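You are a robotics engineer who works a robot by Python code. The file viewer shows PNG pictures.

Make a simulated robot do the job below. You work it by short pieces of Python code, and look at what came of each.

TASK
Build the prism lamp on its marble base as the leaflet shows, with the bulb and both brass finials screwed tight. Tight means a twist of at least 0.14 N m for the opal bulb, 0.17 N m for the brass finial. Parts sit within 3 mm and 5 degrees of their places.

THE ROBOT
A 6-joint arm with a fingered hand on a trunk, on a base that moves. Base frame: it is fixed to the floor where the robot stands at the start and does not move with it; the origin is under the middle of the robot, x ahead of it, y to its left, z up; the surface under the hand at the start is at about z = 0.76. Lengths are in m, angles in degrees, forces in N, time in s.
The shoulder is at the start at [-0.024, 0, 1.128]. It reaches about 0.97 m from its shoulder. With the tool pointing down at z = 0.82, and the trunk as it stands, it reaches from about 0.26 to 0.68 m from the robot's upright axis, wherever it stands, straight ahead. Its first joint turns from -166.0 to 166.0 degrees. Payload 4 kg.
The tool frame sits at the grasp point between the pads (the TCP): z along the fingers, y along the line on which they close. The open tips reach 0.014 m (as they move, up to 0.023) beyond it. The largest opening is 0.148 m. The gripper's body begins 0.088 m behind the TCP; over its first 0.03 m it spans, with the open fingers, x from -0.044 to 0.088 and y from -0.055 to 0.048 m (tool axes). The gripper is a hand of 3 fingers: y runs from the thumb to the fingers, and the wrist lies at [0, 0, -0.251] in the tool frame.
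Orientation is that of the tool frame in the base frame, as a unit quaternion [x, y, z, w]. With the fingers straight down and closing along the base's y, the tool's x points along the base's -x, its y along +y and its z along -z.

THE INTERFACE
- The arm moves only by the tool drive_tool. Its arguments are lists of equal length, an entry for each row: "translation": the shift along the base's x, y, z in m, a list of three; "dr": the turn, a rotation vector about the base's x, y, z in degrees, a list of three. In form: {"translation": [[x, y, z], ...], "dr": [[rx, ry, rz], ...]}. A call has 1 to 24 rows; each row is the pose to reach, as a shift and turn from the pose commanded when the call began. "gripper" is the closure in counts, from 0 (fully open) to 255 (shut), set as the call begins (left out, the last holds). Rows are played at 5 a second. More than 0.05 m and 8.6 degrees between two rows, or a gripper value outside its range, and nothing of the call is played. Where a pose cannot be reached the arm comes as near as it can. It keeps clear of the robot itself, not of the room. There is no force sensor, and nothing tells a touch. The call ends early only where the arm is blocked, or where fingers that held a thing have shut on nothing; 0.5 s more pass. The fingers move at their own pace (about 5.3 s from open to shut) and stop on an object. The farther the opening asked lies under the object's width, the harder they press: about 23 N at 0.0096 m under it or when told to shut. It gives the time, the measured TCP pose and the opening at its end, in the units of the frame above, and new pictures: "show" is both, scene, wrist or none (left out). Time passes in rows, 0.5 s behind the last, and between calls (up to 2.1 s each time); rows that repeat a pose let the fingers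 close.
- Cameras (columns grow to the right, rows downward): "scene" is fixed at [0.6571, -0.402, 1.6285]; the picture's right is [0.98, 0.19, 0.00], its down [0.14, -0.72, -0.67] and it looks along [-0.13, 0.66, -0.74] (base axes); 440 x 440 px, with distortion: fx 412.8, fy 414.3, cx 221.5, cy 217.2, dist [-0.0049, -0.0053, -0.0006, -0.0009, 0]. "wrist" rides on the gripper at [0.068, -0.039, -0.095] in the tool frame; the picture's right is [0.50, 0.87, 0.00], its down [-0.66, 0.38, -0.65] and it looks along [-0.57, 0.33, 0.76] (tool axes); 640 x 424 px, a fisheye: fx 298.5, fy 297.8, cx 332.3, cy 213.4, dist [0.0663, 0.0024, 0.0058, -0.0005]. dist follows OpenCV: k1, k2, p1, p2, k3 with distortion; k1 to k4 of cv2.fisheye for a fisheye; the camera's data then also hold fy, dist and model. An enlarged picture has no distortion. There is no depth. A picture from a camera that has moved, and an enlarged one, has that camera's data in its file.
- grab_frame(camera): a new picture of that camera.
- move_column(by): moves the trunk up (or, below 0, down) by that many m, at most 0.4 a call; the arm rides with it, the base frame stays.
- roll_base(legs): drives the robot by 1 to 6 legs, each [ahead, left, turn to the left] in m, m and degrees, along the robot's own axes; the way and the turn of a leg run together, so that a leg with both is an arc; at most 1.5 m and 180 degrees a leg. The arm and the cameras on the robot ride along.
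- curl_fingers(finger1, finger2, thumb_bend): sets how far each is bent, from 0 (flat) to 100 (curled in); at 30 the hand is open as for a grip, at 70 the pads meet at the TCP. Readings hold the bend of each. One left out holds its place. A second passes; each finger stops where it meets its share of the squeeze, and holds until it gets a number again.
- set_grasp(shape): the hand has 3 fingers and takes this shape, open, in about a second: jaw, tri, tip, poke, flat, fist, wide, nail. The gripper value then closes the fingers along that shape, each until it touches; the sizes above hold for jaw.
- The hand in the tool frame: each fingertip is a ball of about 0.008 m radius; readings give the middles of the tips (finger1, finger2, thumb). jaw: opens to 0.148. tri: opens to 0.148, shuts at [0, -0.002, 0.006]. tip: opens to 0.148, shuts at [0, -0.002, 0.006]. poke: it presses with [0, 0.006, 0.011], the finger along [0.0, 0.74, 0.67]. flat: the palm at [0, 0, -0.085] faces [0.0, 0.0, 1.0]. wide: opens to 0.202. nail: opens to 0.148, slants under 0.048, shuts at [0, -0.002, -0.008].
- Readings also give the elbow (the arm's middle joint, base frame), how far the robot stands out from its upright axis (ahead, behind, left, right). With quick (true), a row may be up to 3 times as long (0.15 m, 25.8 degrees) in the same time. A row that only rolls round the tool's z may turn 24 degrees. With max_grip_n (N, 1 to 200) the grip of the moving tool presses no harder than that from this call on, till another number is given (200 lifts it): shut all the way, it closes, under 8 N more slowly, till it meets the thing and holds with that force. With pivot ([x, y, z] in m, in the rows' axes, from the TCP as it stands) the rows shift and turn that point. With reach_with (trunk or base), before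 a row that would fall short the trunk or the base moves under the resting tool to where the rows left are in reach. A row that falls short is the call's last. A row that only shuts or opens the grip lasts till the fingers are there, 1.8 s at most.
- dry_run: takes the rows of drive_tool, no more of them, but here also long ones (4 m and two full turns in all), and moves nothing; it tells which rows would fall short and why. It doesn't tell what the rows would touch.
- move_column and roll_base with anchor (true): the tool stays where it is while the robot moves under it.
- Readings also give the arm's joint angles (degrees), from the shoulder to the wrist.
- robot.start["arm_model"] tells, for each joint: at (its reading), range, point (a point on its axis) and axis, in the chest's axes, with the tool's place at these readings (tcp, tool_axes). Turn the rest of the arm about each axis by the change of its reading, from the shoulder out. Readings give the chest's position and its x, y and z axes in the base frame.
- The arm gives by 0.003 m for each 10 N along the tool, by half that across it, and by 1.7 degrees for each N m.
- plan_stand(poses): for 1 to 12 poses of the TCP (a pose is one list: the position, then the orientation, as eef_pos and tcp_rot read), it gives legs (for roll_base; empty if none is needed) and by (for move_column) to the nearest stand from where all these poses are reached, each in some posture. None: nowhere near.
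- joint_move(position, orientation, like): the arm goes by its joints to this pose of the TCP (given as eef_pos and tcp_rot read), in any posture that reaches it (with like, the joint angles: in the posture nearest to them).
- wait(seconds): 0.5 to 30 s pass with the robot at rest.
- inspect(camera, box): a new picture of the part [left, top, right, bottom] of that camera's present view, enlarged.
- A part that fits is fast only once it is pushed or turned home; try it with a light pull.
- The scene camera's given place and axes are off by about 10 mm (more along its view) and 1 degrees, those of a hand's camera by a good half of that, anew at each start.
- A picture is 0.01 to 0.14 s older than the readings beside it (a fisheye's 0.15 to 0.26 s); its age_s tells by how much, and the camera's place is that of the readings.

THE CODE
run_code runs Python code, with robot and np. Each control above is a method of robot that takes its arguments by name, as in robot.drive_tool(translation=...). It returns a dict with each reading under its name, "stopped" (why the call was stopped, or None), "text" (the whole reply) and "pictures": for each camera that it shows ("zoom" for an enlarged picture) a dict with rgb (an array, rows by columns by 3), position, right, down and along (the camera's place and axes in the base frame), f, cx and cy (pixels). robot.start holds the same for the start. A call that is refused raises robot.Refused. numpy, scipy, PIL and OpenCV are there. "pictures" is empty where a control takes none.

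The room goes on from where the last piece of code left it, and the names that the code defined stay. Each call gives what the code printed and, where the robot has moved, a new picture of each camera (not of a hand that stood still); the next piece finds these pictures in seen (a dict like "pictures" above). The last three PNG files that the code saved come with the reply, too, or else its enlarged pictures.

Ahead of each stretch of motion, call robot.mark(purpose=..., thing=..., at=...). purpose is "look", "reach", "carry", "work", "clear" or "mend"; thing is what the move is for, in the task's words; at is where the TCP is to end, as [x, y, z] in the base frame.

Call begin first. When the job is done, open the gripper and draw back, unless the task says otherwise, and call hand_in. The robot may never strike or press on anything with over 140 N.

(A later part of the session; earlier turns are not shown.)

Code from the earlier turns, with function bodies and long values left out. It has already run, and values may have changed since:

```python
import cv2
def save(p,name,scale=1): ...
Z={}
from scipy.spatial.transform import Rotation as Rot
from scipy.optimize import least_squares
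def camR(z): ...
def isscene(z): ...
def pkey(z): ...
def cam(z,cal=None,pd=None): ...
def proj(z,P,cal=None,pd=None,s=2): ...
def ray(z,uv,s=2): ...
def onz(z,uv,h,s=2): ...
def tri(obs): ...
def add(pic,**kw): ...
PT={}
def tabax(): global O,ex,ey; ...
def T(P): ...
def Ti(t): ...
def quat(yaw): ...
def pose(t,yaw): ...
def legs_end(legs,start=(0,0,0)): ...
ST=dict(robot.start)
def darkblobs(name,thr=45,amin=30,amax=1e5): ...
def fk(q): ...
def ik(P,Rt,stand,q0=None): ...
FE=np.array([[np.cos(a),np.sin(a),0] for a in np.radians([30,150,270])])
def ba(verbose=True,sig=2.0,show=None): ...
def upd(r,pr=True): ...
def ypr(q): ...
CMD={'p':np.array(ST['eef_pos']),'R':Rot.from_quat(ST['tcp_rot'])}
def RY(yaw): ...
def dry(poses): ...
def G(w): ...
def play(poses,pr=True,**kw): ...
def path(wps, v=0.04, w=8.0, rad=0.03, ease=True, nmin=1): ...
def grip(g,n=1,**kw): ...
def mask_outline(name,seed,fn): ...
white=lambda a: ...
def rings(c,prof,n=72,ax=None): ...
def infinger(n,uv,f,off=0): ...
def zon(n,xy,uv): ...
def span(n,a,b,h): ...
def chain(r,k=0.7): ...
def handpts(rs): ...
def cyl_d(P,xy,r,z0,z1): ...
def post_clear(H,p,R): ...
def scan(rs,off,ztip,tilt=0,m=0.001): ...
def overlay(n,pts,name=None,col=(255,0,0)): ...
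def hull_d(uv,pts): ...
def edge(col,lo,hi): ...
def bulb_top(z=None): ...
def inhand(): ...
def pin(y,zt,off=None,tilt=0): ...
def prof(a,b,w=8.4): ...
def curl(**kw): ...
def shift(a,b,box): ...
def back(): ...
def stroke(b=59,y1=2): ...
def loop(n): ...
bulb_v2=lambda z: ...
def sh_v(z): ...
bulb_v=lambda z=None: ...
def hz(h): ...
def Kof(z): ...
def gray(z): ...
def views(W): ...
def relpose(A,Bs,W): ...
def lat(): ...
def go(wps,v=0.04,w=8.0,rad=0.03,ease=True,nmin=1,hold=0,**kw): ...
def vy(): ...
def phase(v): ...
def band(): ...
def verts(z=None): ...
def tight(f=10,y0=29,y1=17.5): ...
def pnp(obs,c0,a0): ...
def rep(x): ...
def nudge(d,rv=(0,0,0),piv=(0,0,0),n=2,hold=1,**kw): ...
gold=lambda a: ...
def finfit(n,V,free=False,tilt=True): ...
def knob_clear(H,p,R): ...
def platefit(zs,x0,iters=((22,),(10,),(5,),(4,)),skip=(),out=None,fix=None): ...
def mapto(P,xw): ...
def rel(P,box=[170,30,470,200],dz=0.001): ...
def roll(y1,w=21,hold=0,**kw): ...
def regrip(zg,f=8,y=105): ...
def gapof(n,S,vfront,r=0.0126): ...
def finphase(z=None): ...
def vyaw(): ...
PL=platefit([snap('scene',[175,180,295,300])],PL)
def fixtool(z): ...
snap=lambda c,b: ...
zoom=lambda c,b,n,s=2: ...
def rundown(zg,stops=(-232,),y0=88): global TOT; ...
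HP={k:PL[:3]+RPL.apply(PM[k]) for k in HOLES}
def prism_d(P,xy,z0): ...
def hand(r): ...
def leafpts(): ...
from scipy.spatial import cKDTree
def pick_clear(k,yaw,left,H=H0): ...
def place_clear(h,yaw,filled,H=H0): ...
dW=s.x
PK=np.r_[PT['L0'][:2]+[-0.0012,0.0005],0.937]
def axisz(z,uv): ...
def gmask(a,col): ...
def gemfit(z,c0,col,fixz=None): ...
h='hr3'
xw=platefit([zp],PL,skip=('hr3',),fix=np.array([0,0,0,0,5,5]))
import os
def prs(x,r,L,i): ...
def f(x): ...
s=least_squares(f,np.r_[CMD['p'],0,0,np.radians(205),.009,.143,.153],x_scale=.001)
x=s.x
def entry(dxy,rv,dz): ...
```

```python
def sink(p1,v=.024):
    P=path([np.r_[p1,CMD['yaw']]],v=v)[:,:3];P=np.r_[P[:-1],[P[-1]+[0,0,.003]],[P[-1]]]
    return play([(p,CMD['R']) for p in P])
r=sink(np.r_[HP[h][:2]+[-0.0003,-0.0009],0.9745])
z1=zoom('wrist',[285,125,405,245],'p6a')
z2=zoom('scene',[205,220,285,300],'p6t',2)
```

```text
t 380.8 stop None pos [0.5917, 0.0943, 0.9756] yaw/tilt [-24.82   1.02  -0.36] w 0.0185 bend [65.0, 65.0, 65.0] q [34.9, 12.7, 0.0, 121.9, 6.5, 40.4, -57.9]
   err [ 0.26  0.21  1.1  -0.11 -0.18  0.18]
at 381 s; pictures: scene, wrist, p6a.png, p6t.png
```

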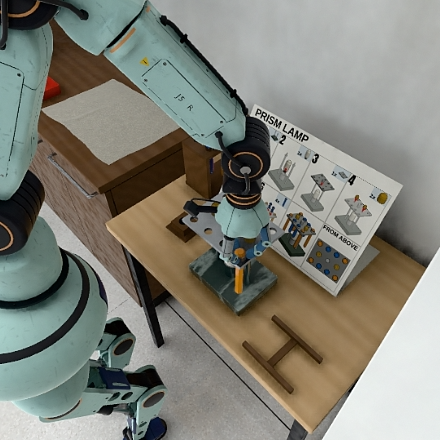

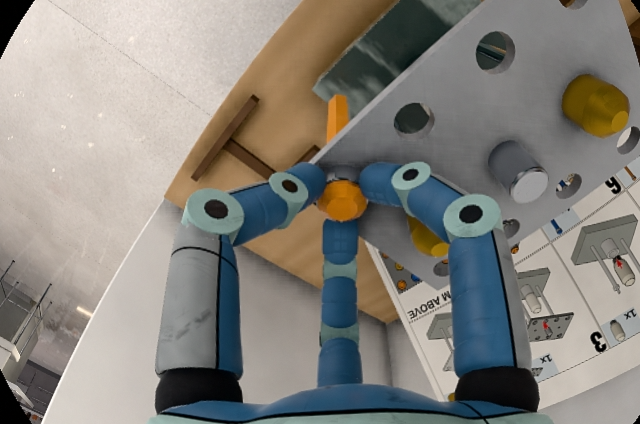

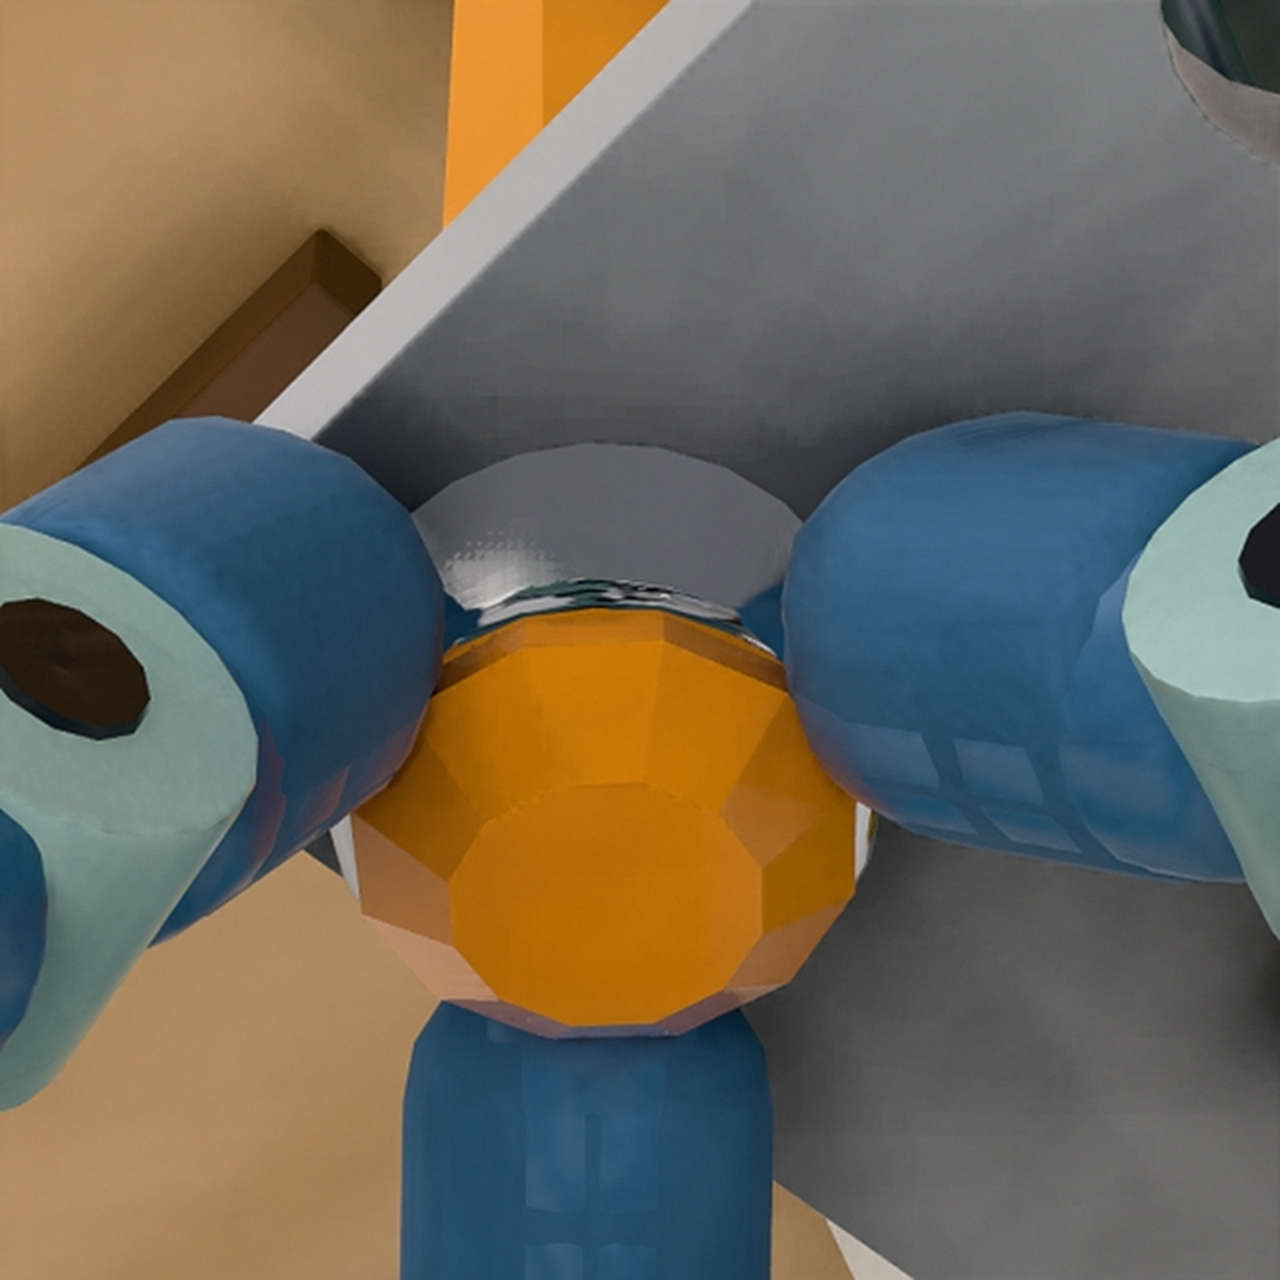

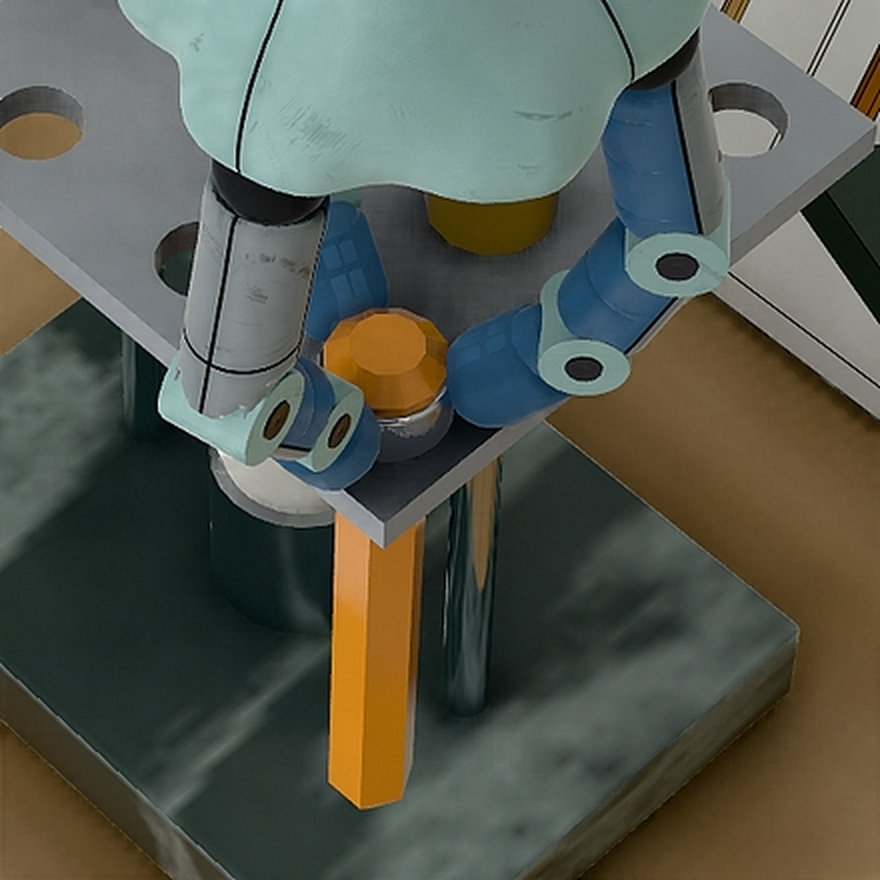

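```python
print(zon('p6t',HP['hr3'],(386,342)))
a=PT['leafBL'];b=PT['leafTL'];E=np.array([a+(b-a)*t for t in np.linspace(.4,1,60)])
overlay('p1c',E+dW);overlay('p1s',E)
nrm=np.cross(np.r_[ex[:2],0],b-a);nrm/=np.linalg.norm(nrm);nrm*=np.sign(nrm@ey)
LP=np.array([a+(b-a)*t+np.r_[ex[:2],0]*s+nrm*k for t in np.linspace(.4,1,90) for s in np.arange(0,.42,.003) for k in (0,.004)]);LF=cKDTree(LP)
LEFT=['L1','L2','L3','R0','R1','R2','R3'];FILLED=['hr3']
FIN=[np.array((0.5251,0.2043)),np.array((0.6053,0.1447))]
def pathclear(P,r=.0255,L=0,skip=(),p0=None):
    H=hand(r);P=np.r_[[np.r_[CMD['p'],CMD['yaw']] if p0 is None else p0],P];Q=np.concatenate([np.linspace(P[i],P[i+1],7) for i in range(len(P)-1)])
    if L: H=np.r_[H,[[0,0,z,.009,5] for z in np.linspace(.016,L-.009,30)]]
    out={}
    for q in Q:
        X=RY(q[3]).apply(H[:,:3])+q[:3];d={'leaf':LF.query(X)[0],'knob':cyl_d(X,PL[:2],.01,.95,.9855)}
        for j in LEFT:
            if j not in skip: d[j]=prism_d(X,PT[j][:2],.9208)
        for j in FILLED:
            if j not in skip: d[j]=prism_d(X,HP[j][:2],PL[2])
        d['fin']=np.minimum.reduce([cyl_d(X,s,r_,.95,z) for s in FIN for r_,z in((.0127,.979),(.009,.984),(.005,.986))])
        for k,v in d.items():
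            i=np.argmin(v-H[:,3]);m=(v-H[:,3])[i]
            if m<0.02 and m*1e3<out.get(k,(99,))[0]: out[k]=(round(float(m*1e3),1),int(H[i,4]),np.round(q,3).tolist())
    return out
for y in (-60,-65,-70):
    k='R1';wps=[np.r_[CMD['p'][:2],1.035,-25],np.r_[Ti([-0.27,0.15,0])[:2],1.01,y],np.r_[PT[k][:2],0.985,y],np.r_[PT[k][:2],0.936,y]]
    print(y,pathclear(path(wps,v=.045)))
    print('  out',pathclear(np.array([np.r_[PT[k][:2],1.12,y]]),r=.0185,L=.151,skip=(k,),p0=np.r_[PT[k][:2],0.936,y]))
```

```text
(np.float64(0.977), np.float64(3.9))
-60 {'hr3': (4.4, 0, [0.591, 0.094, 0.974, -25.0]), 'fin': (19.4, 0, [0.591, 0.094, 0.977, -25.0]), 'R0': (5.0, 2, [0.489, 0.501, 0.936, -60.0]), 'R1': (5.0, 0, [0.489, 0.501, 0.936, -60.0]), 'leaf': (6.0, 1, [0.489, 0.501, 0.936, -60.0]), 'R2': (10.5, 0, [0.489, 0.501, 0.936, -60.0]), 'L2': (14.5, 0, [0.489, 0.501, 0.936, -60.0])}
  out {'leaf': (9.3, 1, [0.489, 0.501, 0.936, -60.0]), 'L2': (19.5, 0, [0.489, 0.501, 0.936, -60.0]), 'R0': (8.9, 2, [0.489, 0.501, 0.936, -60.0]), 'R2': (12.1, 0, [0.489, 0.501, 0.936, -60.0])}
-65 {'hr3': (4.4, 0, [0.591, 0.094, 0.974, -25.0]), 'fin': (19.4, 0, [0.591, 0.094, 0.977, -25.0]), 'R0': (7.0, 2, [0.489, 0.501, 0.936, -65.0]), 'R1': (5.0, 0, [0.489, 0.501, 0.936, -65.0]), 'leaf': (9.0, 1, [0.489, 0.501, 0.936, -65.0]), 'R2': (7.8, 0, [0.489, 0.501, 0.936, -65.0]), 'L2': (15.8, 0, [0.489, 0.501, 0.936, -65.0])}
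  out {'leaf': (11.4, 1, [0.489, 0.501, 0.936, -65.0]), 'R0': (10.4, 2, [0.489, 0.501, 0.936, -65.0]), 'R2': (9.9, 0, [0.489, 0.501, 0.936, -65.0])}
-70 {'hr3': (4.4, 0, [0.591, 0.094, 0.974, -25.0]), 'fin': (19.4, 0, [0.591, 0.094, 0.977, -25.0]), 'R1': (5.0, 1, [0.489, 0.501, 0.936, -70.0]), 'R0': (9.2, 2, [0.489, 0.501, 0.936, -70.0]), 'R2': (5.2, 0, [0.489, 0.501, 0.936, -70.0]), 'leaf': (11.6, 1, [0.489, 0.501, 0.936, -70.0]), 'L2': (17.7, 0, [0.489, 0.501, 0.936, -70.0])}
  out {'leaf': (13.8, 1, [0.489, 0.501, 0.936, -70.0]), 'R0': (12.1, 2, [0.489, 0.501, 0.936, -70.0]), 'R2': (7.8, 0, [0.489, 0.501, 0.936, -70.0])}
at 381 s; pictures: p1c_o.png, p1s_o.png
```

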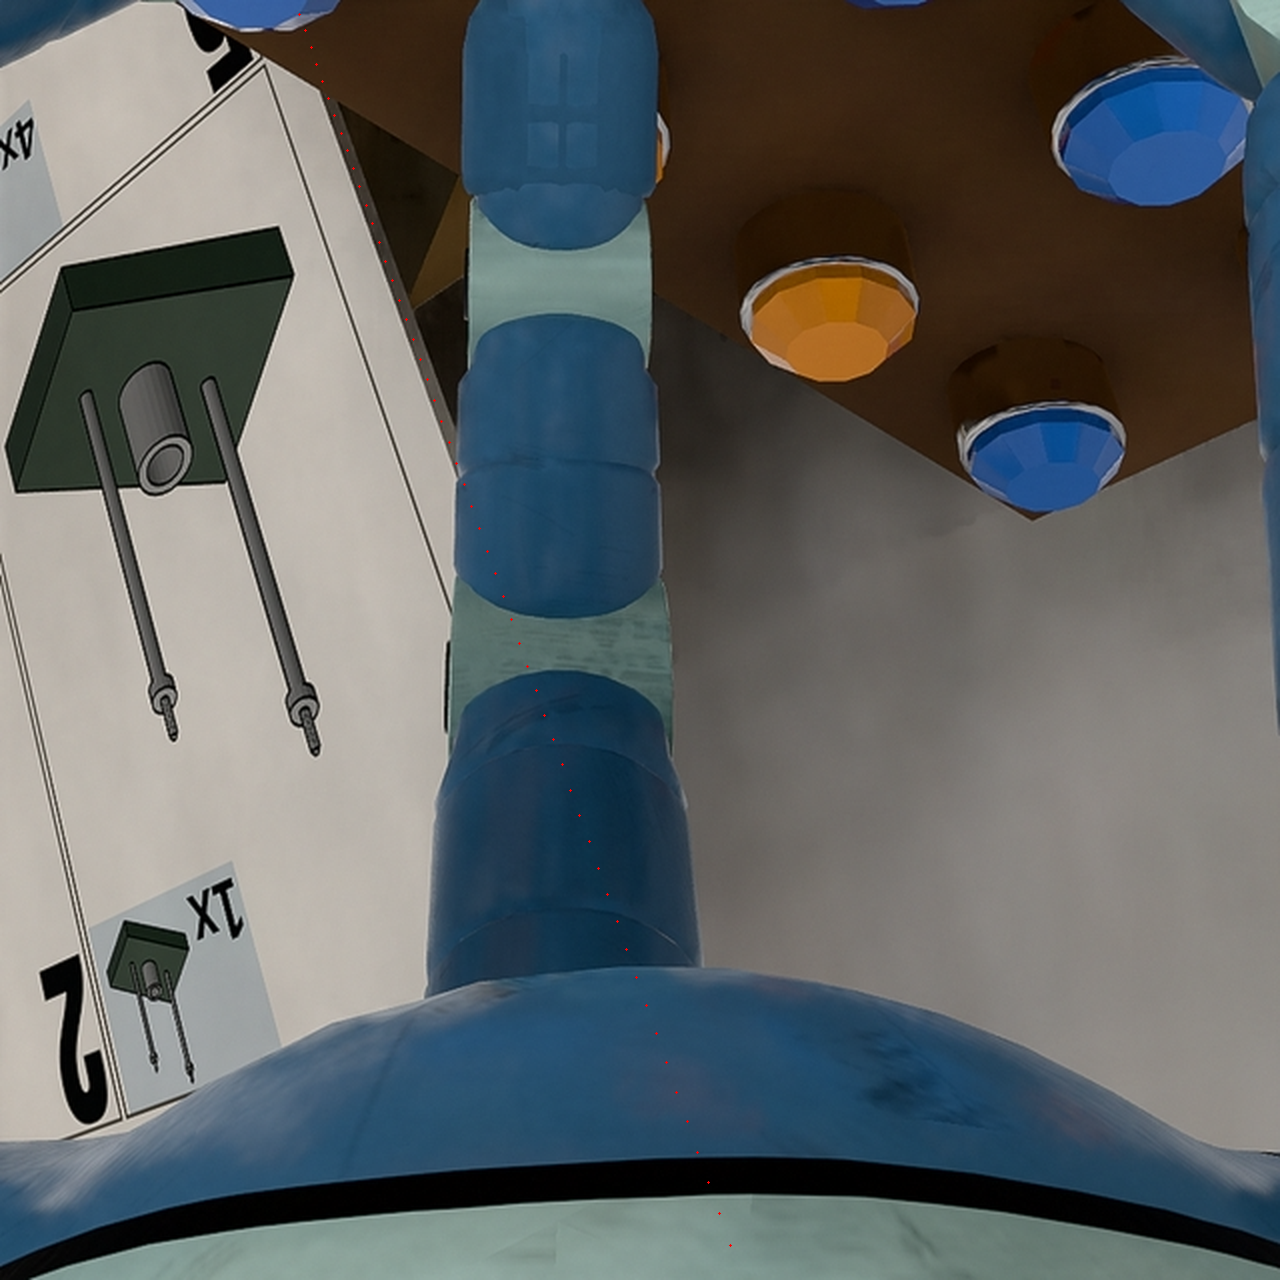

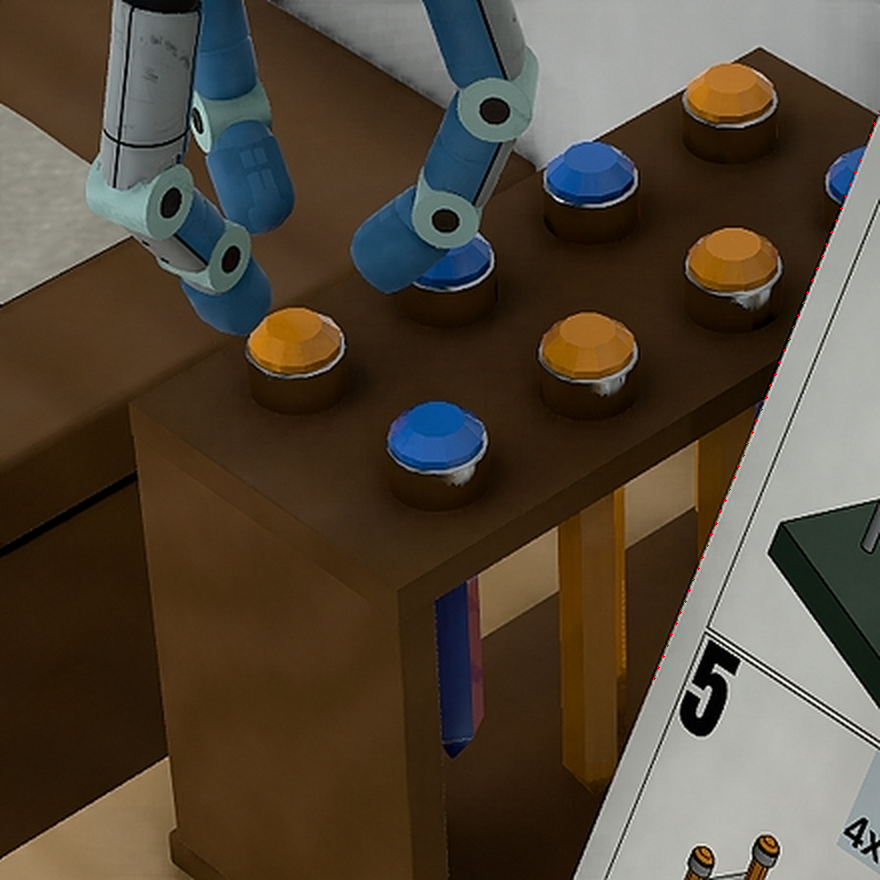

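```python
COL={'L0':'o','R1':'o','R2':'o','L3':'o','R0':'b','L1':'b','L2':'b','R3':'b'}
def release_to(k,y,via=(),wo=0.033,zh=0.962,zt=1.0):
    robot.mark(purpose='clear',thing=('orange' if len(FILLED)<=4 else 'blue')+' prism',at=[*CMD['p'][:2],1.03])
    grip(G(wo),pr=False)
    xy=PT[k][:2]+[-0.0018,0.0002]
    robot.mark(purpose='reach',thing={'o':'orange','b':'blue'}[COL[k]]+' prism',at=[*xy,0.936])
    wps=[np.r_[CMD['p'][:2],1.04,CMD['yaw']],*via,np.r_[xy,zt,y],np.r_[xy,zh,y]]
    print(pathclear(path(wps,v=.045),r=(wo+.016)/2))
    go(wps,v=.045,hold=2)
    z=zoom('wrist',[285,115,405,235],'hv');p,e=gemfit(z,PT[k],COL[k]);p2,e2=gemfit(z,PT[k],COL[k],fixz=z['tcp'][2]-(zh-0.9395))
    print('gem-tcp',(p-z['tcp'])*1e3,e,(p2-z['tcp'])*1e3,e2);return (p+p2)/2-z['tcp']
d=release_to('R1',-66)
z2=zoom('scene',[180,95,270,185],'hvs')
z2=zoom('scene',[180,185,300,305],'lamp')
```

```text
{'hr3': (3.4, 0, [0.591, 0.094, 0.974, -25.0]), 'fin': (19.3, 0, [0.591, 0.094, 0.974, -25.0]), 'R1': (15.2, 1, [0.487, 0.501, 0.962, -66.0])}
t 384.8 stop None pos [0.4871, 0.5013, 0.9625] yaw/tilt [-66.08  -0.03  -0.16] w 0.0331 bend [61.0, 61.0, 61.0] q [-13.9, 33.3, 0.0, 85.7, -2.3, 53.9, 38.1]
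   err [ 0.02 -0.19  0.5  -0.16 -0.03 -0.08]
gem-tcp [  1.3125   1.7128 -26.1405] 1.5 [ -0.3274   2.9738 -22.5   ] 3.47
at 385 s; pictures: scene, wrist, hv.png, hvs.png, lamp.png
```

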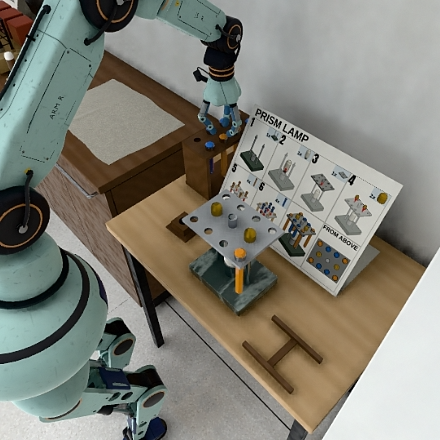

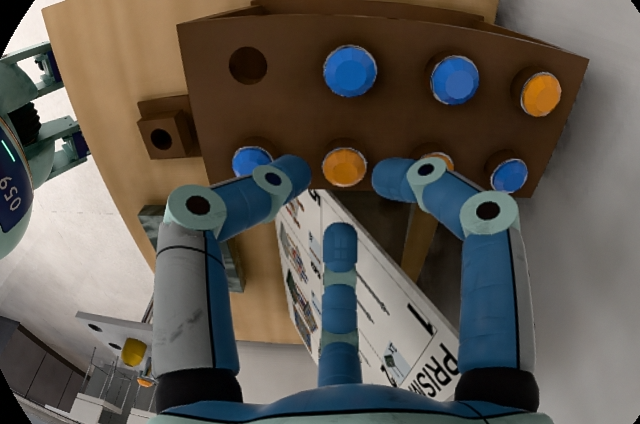

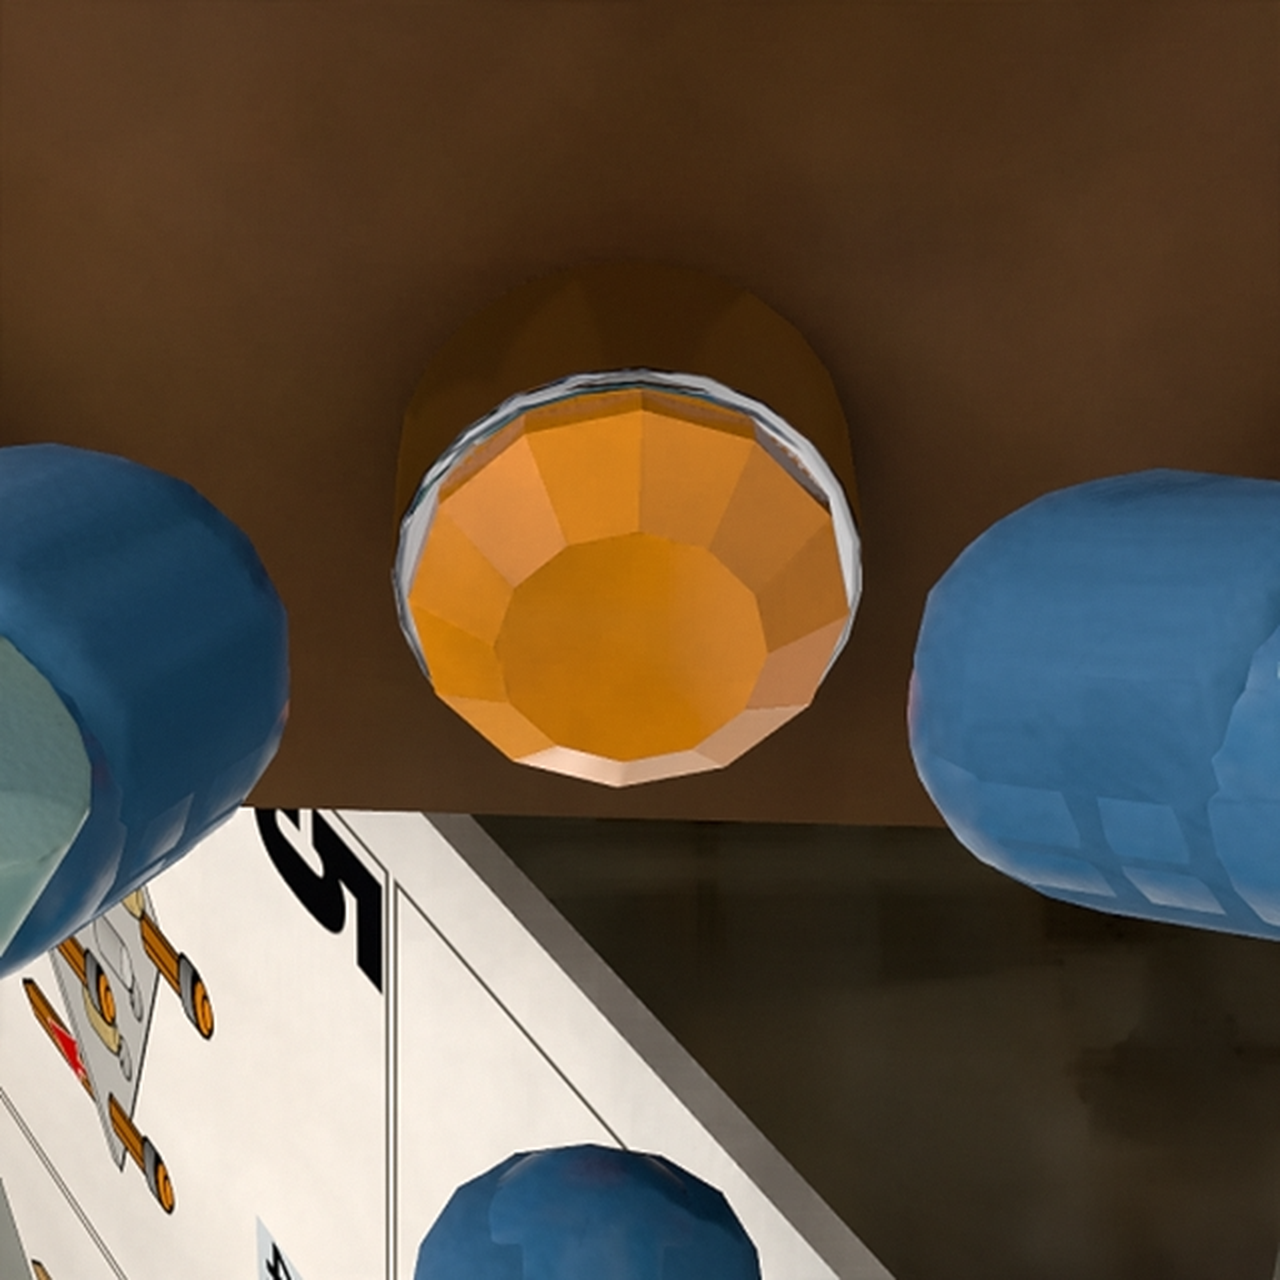

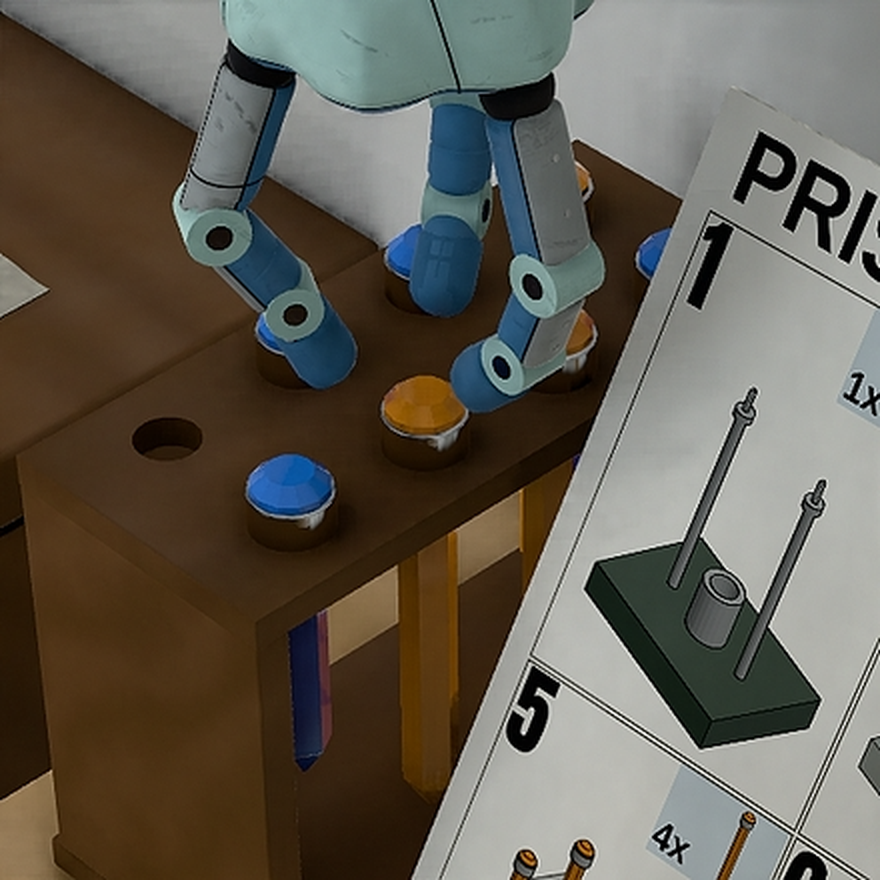

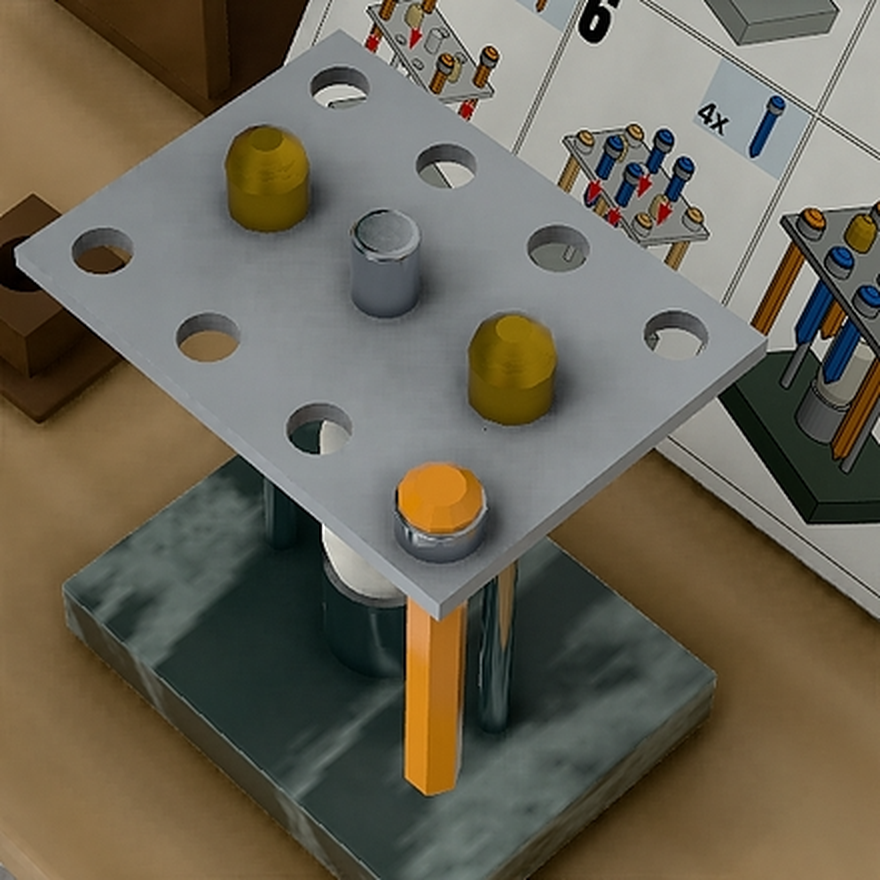

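```python
def gmask(a,col):
    a=a.astype(float);R_,G_,B_=a[...,0],a[...,1],a[...,2]
    return (R_>118)&(R_-B_>38) if col=='o' else (B_>70)&(B_>1.42*G_)&(B_>1.3*R_)
z=Z['hv'];p,e=gemfit(z,PT['R1'],'o');print((p-z['tcp'])*1e3,e)
z=zoom('wrist',[280,0,580,230],'hw')
for k in ('R1','L1','L2','L3'):
    p,e=gemfit(z,PT[k],COL[k]);print(k,(p-PT[k])*1e3,e)
print((z['tcp']-CMD['p'])*1e3)
```

```text
[  0.6346   2.1661 -24.5913] 0.47
R1 [ 2.0034 -0.3819 -5.7154] 0.4
L1 [ 0.5702  0.4183 -3.1996] 0.27
L2 [ 0.3878  0.4453 -2.6341] 0.3
L3 [-0.2352  0.0621 -2.2125] 0.58
[ 0.5595 -0.736   0.2906]
at 385 s; pictures: hw.png
```

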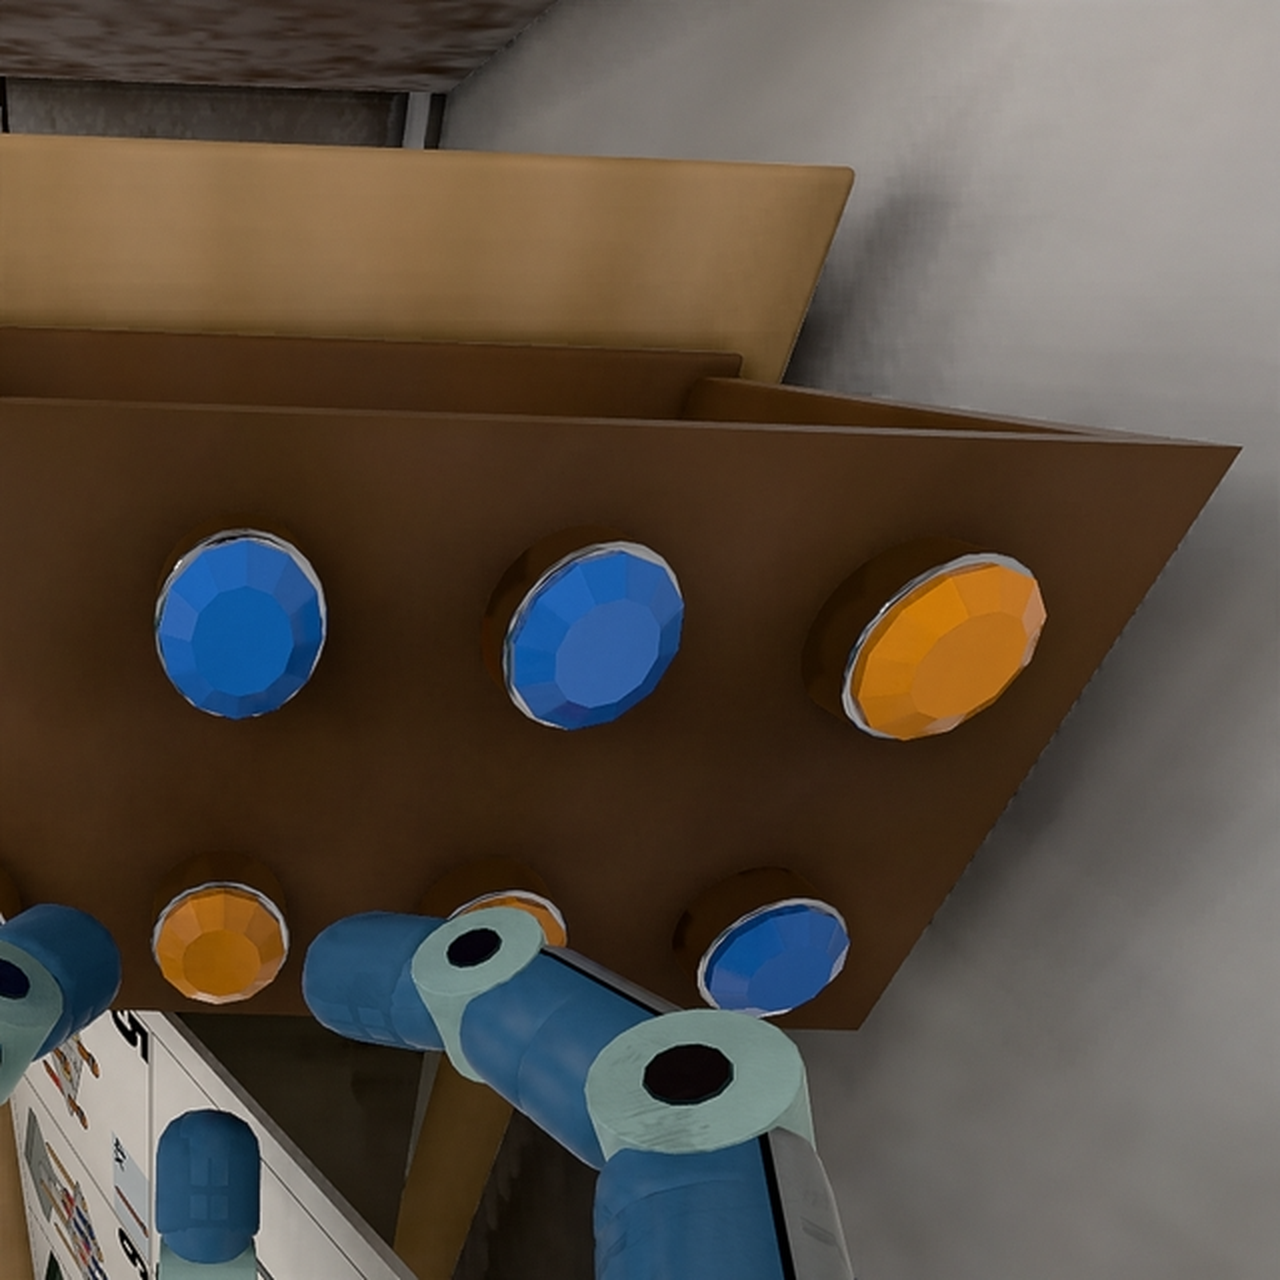

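```python
def multi(z,ks):
    uv=[proj(z,gemfit(z,PT[k],COL[k])[0]) for k in ks]
    s=least_squares(lambda d:np.concatenate([proj(z,PT[k]+d)-u for k,u in zip(ks,uv)]),np.zeros(3),x_scale=.001)
    p=onz(z,uv[0],PT[ks[0]][2]+s.x[2]);print('multi',s.x*1e3,np.round(s.fun,1),'gem-tcp',(p-z['tcp'])*1e3);return p-z['tcp']
d=multi(z,['R1','L1','L2','L3'])
def pick(dxy,zg=0.9358):
    global PK
    PK=np.r_[CMD['p'][:2]+dxy,zg];go([np.r_[PK,CMD['yaw']]],v=.015,hold=2)
    grip(255,max_grip_n=10);print(ST['fingertips'])
    return zoom('wrist',[285,125,405,245],'pk')
if np.linalg.norm(d[:2]-[.0006,.0022])<.0012 and abs(d[2]+.024)<.0015:
    z=pick((d[:2]+[.0006,.0022])/2,0.9355);p,e=gemfit(z,PT['R1'],'o');print(axisz(z,proj(z,p)))
    z2=zoom('scene',[180,95,270,185],'pks')
```

```text
multi [ 0.5179  0.5055 -3.0851] [-0.2  0.   0.4 -0.5 -0.4 -0.4  0.2  0.9] gem-tcp [  1.7703   1.0685 -26.5407]
at 385 s; pictures: none, as the robot has not moved
```

```python
def tipov(n,p,R,w):
    r=(w+.016)/2;pts=[]
    for e in FE:
        c=p+R.apply(e*r+[0,0,.006]);C,Rc=cam(Z[n]);a=np.linspace(0,2*np.pi,30);pts.append(c+.008*(np.outer(np.cos(a),Rc[:,0])+np.outer(np.sin(a),Rc[:,1])))
    overlay(n,np.concatenate(pts))
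z2=zoom('scene',[200,105,250,155],'hvs2');tipov('hvs2',CMD['p'],CMD['R'],.033);os.remove('hvs2.png')
tipov('p1s',np.r_[PT['L0'][:2],.968],RY(-25),.029);print(ST['fingertips'])
```

```text
[[0.0206, 0.0126, 0.0058], [-0.0215, 0.013, 0.0061], [-0.0006, -0.0248, 0.0069]]
at 385 s; pictures: hvs2_o.png, p1s_o.png
```

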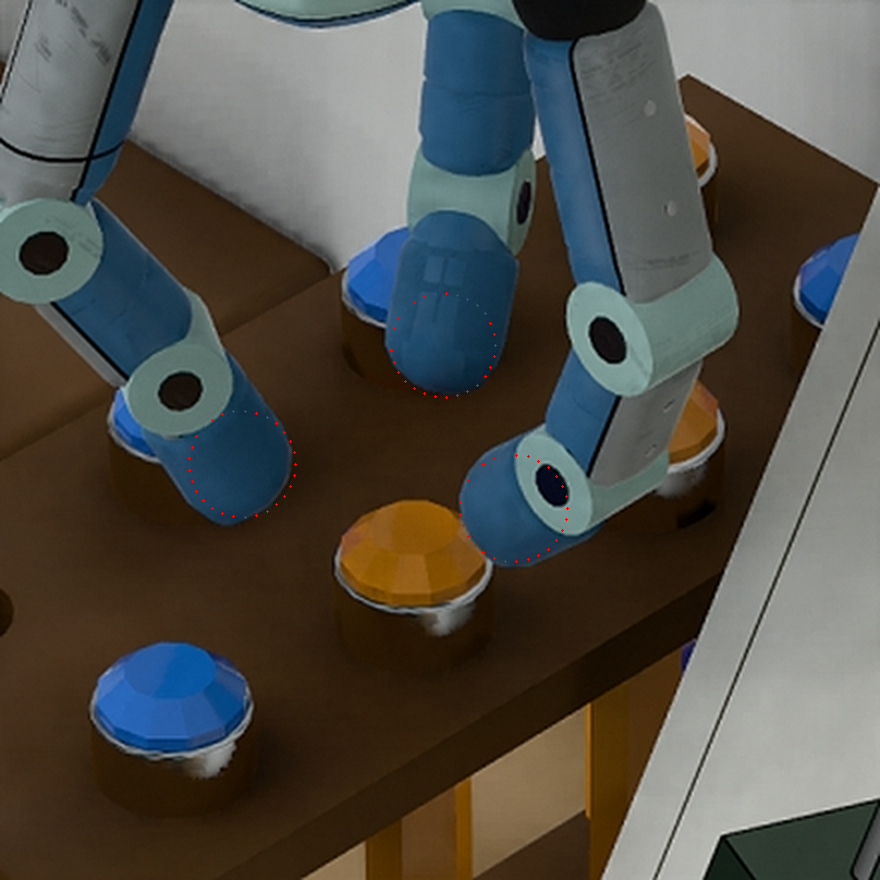

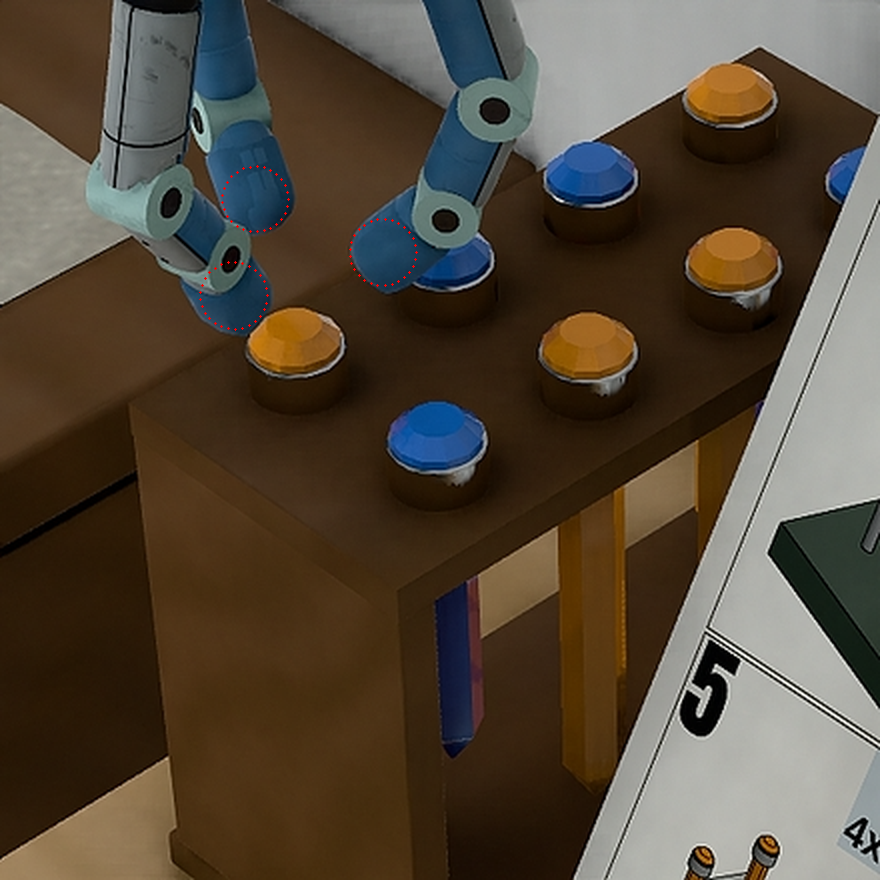

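```python
z=pick(np.array([.0012,.0016]),0.9352);p,e=gemfit(z,PT['R1'],'o');print(axisz(z,proj(z,p)),e)
z2=zoom('scene',[200,105,250,155],'pks')
def carry_plan(h,y,L,via=(),zl=None):
    PH=HP[h][:2]+[-0.0014,-0.0012];zc=0.986+L+0.016
    return [np.r_[CMD['p'][:2],zl or zc-0.015,CMD['yaw']],*via,np.r_[PH,zc+0.004,y],np.r_[PH,HP[h][2]+L+0.008,y]]
for y in (-35,-40,-45): print(y,place_clear('hl0',y,FILLED),place_clear('hr0',y,FILLED))
print(pathclear(path(carry_plan('hl3',-25,.150),v=.036),r=.0185,L=.15,skip=('R1',)))
```

```text
t 386.1 stop None pos [0.4875, 0.5018, 0.9366] yaw/tilt [-66.08  -0.1   -0.06] w 0.0331 bend [61.0, 61.0, 61.0] q [-13.7, 35.8, 0.0, 86.1, -2.3, 51.0, 37.9]
   err [-0.78 -1.29  1.4  -0.06 -0.1  -0.08]
t 387.5 stop None pos [0.4876, 0.5018, 0.9365] yaw/tilt [-66.08  -0.1   -0.06] w 0.0209 bend [65.0, 65.0, 65.0] q [-13.7, 35.8, 0.0, 86.1, -2.3, 50.9, 37.9]
   err [-0.68 -1.29  1.3  -0.06 -0.1  -0.08]
[[0.0159, 0.0094, 0.0051], [-0.0148, 0.0083, 0.0049], [-0.0002, -0.0158, 0.0053]]
[ 0.7744  1.1464 -5.1926] 1.55
-35 2.5 9.7
-40 4.9 13.1
-45 7.5 16.4
{'leaf': (11.6, 1, [0.488, 0.503, 0.935, -66.0]), 'L2': (18.8, 0, [0.488, 0.503, 0.935, -66.0]), 'R0': (11.9, 2, [0.488, 0.503, 0.935, -66.0]), 'R2': (9.1, 0, [0.488, 0.503, 0.935, -66.0])}
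at 388 s; pictures: scene, wrist, pk.png, pks.png
```

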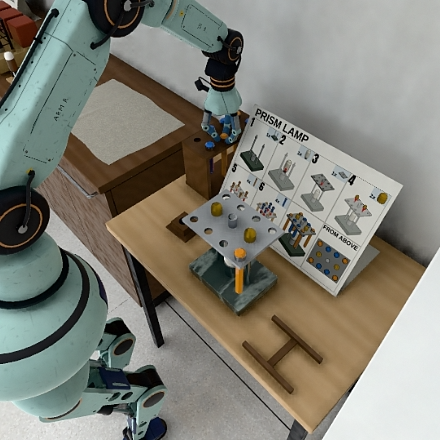

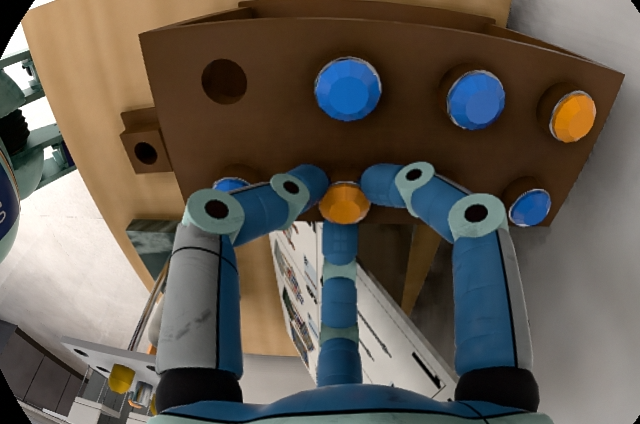

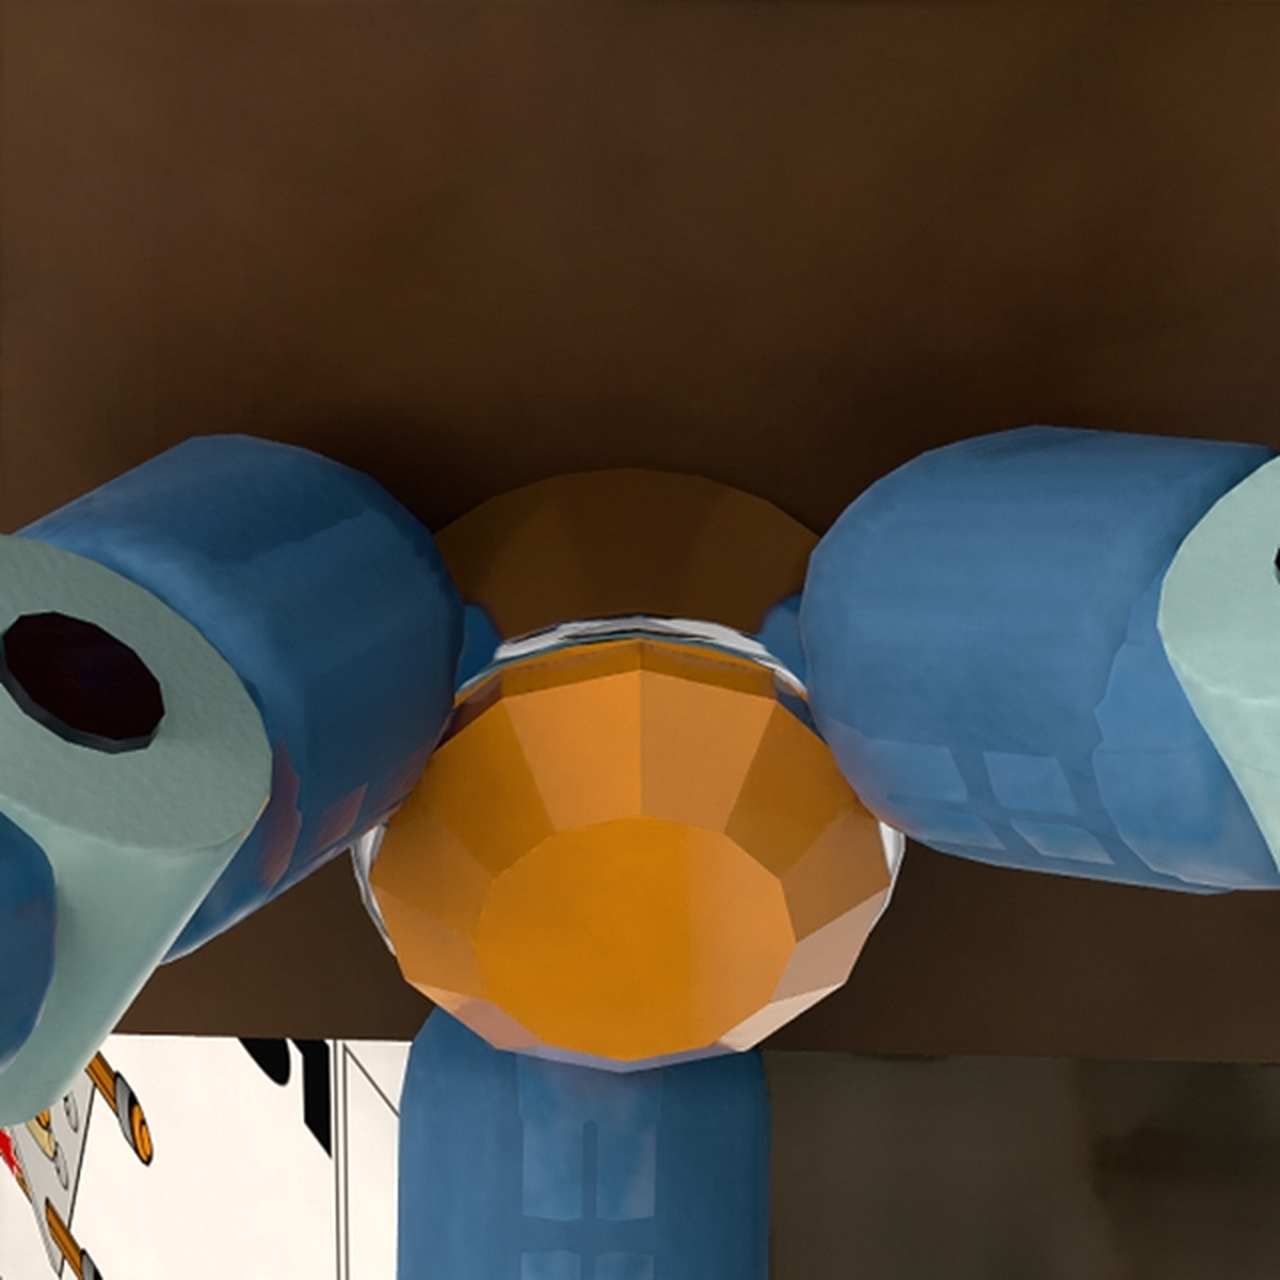

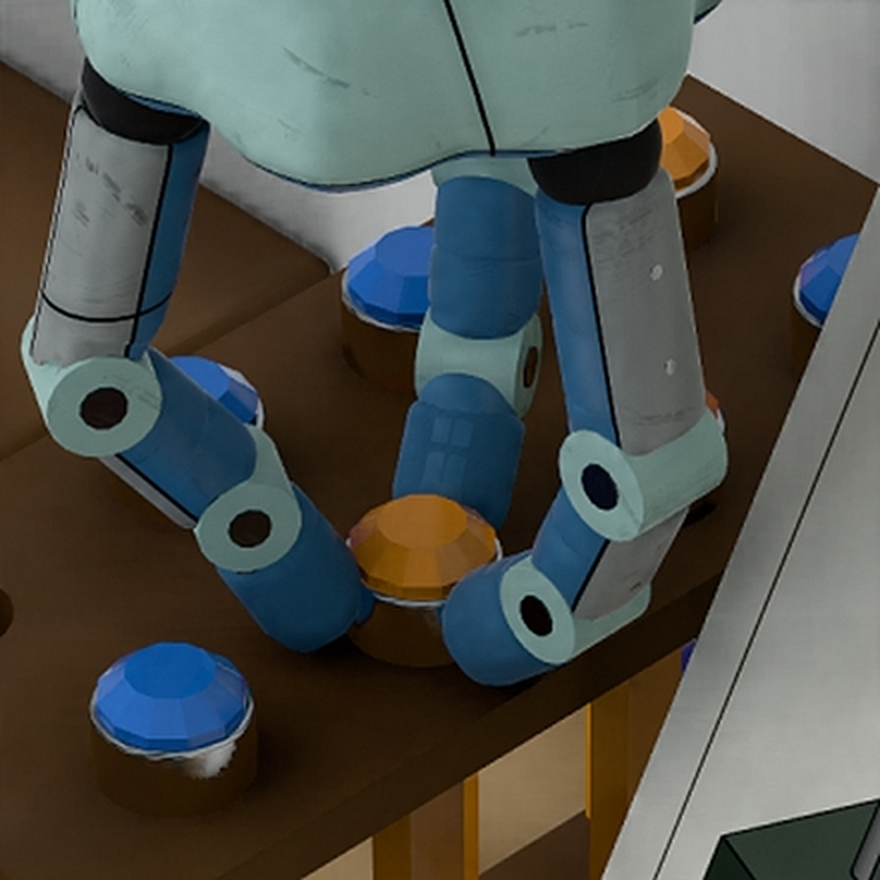

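```python
def sbox(P,w):
    u,v=cv2.projectPoints(((np.atleast_2d(P)-cam(Z['p3s'])[0])@SR),np.zeros(3),np.zeros(3),np.array([[412.8,0,221.5],[0,414.3,217.2],[0,0,1]]),None)[0].ravel()
    return [int(u-w/2),int(v-w/2),int(u-w/2)+w,int(v-w/2)+w]
SR=cam(dict(seen['scene']))[1]
def look(h,L):
    global xw
    zp=snap('wrist',[170,0,510,215]);xw=platefit([zp],PL-[0,.001,.001,0,0,0],iters=((12,),(8,),(4,),(3,)),skip=tuple(FILLED)+(h,),fix=np.array([0,0,0,0,5,5]))
    zoom('wrist',[288,50,388,150] if L>.12 else [283,55,393,165],'lw')
    zoom('scene',sbox((CMD['p']+HP[h])/2+[0,0,.005],76 if L>.12 else 60),'ls',3)
def carry(h,y,L,off=(0,0),via=(),zl=None):
    wps=carry_plan(h,y,L,via,zl)
    for w in wps[-2:]: w[:2]-=RY(y).apply(np.r_[off,0])[:2]*1e-3
    robot.mark(purpose='carry',thing=('orange' if L>.12 else 'blue')+' prism',at=[*wps[-1][:2],0.974])
    go(wps,v=.036,rad=.03,hold=2);look(h,L)
h='hl0';LEFT.remove('R1');carry(h,-50,.150,off=(.8,1.1))
```

```text
t 390.9 stop None pos [0.5379, 0.2511, 1.118] yaw/tilt [-50.16  -0.26   0.01] w 0.0209 bend [65.0, 65.0, 65.0] q [11.1, 0.9, 0.0, 108.9, 1.4, 62.7, -4.6]
   err [ 1.48 -1.    1.31  0.01 -0.26 -0.16]
platefit n 151 med 0.18 [  0.5663   0.1739   0.9562 -36.6942  -0.0688  -0.1044]
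at 391 s; pictures: scene, wrist, lw.png, ls.png
```

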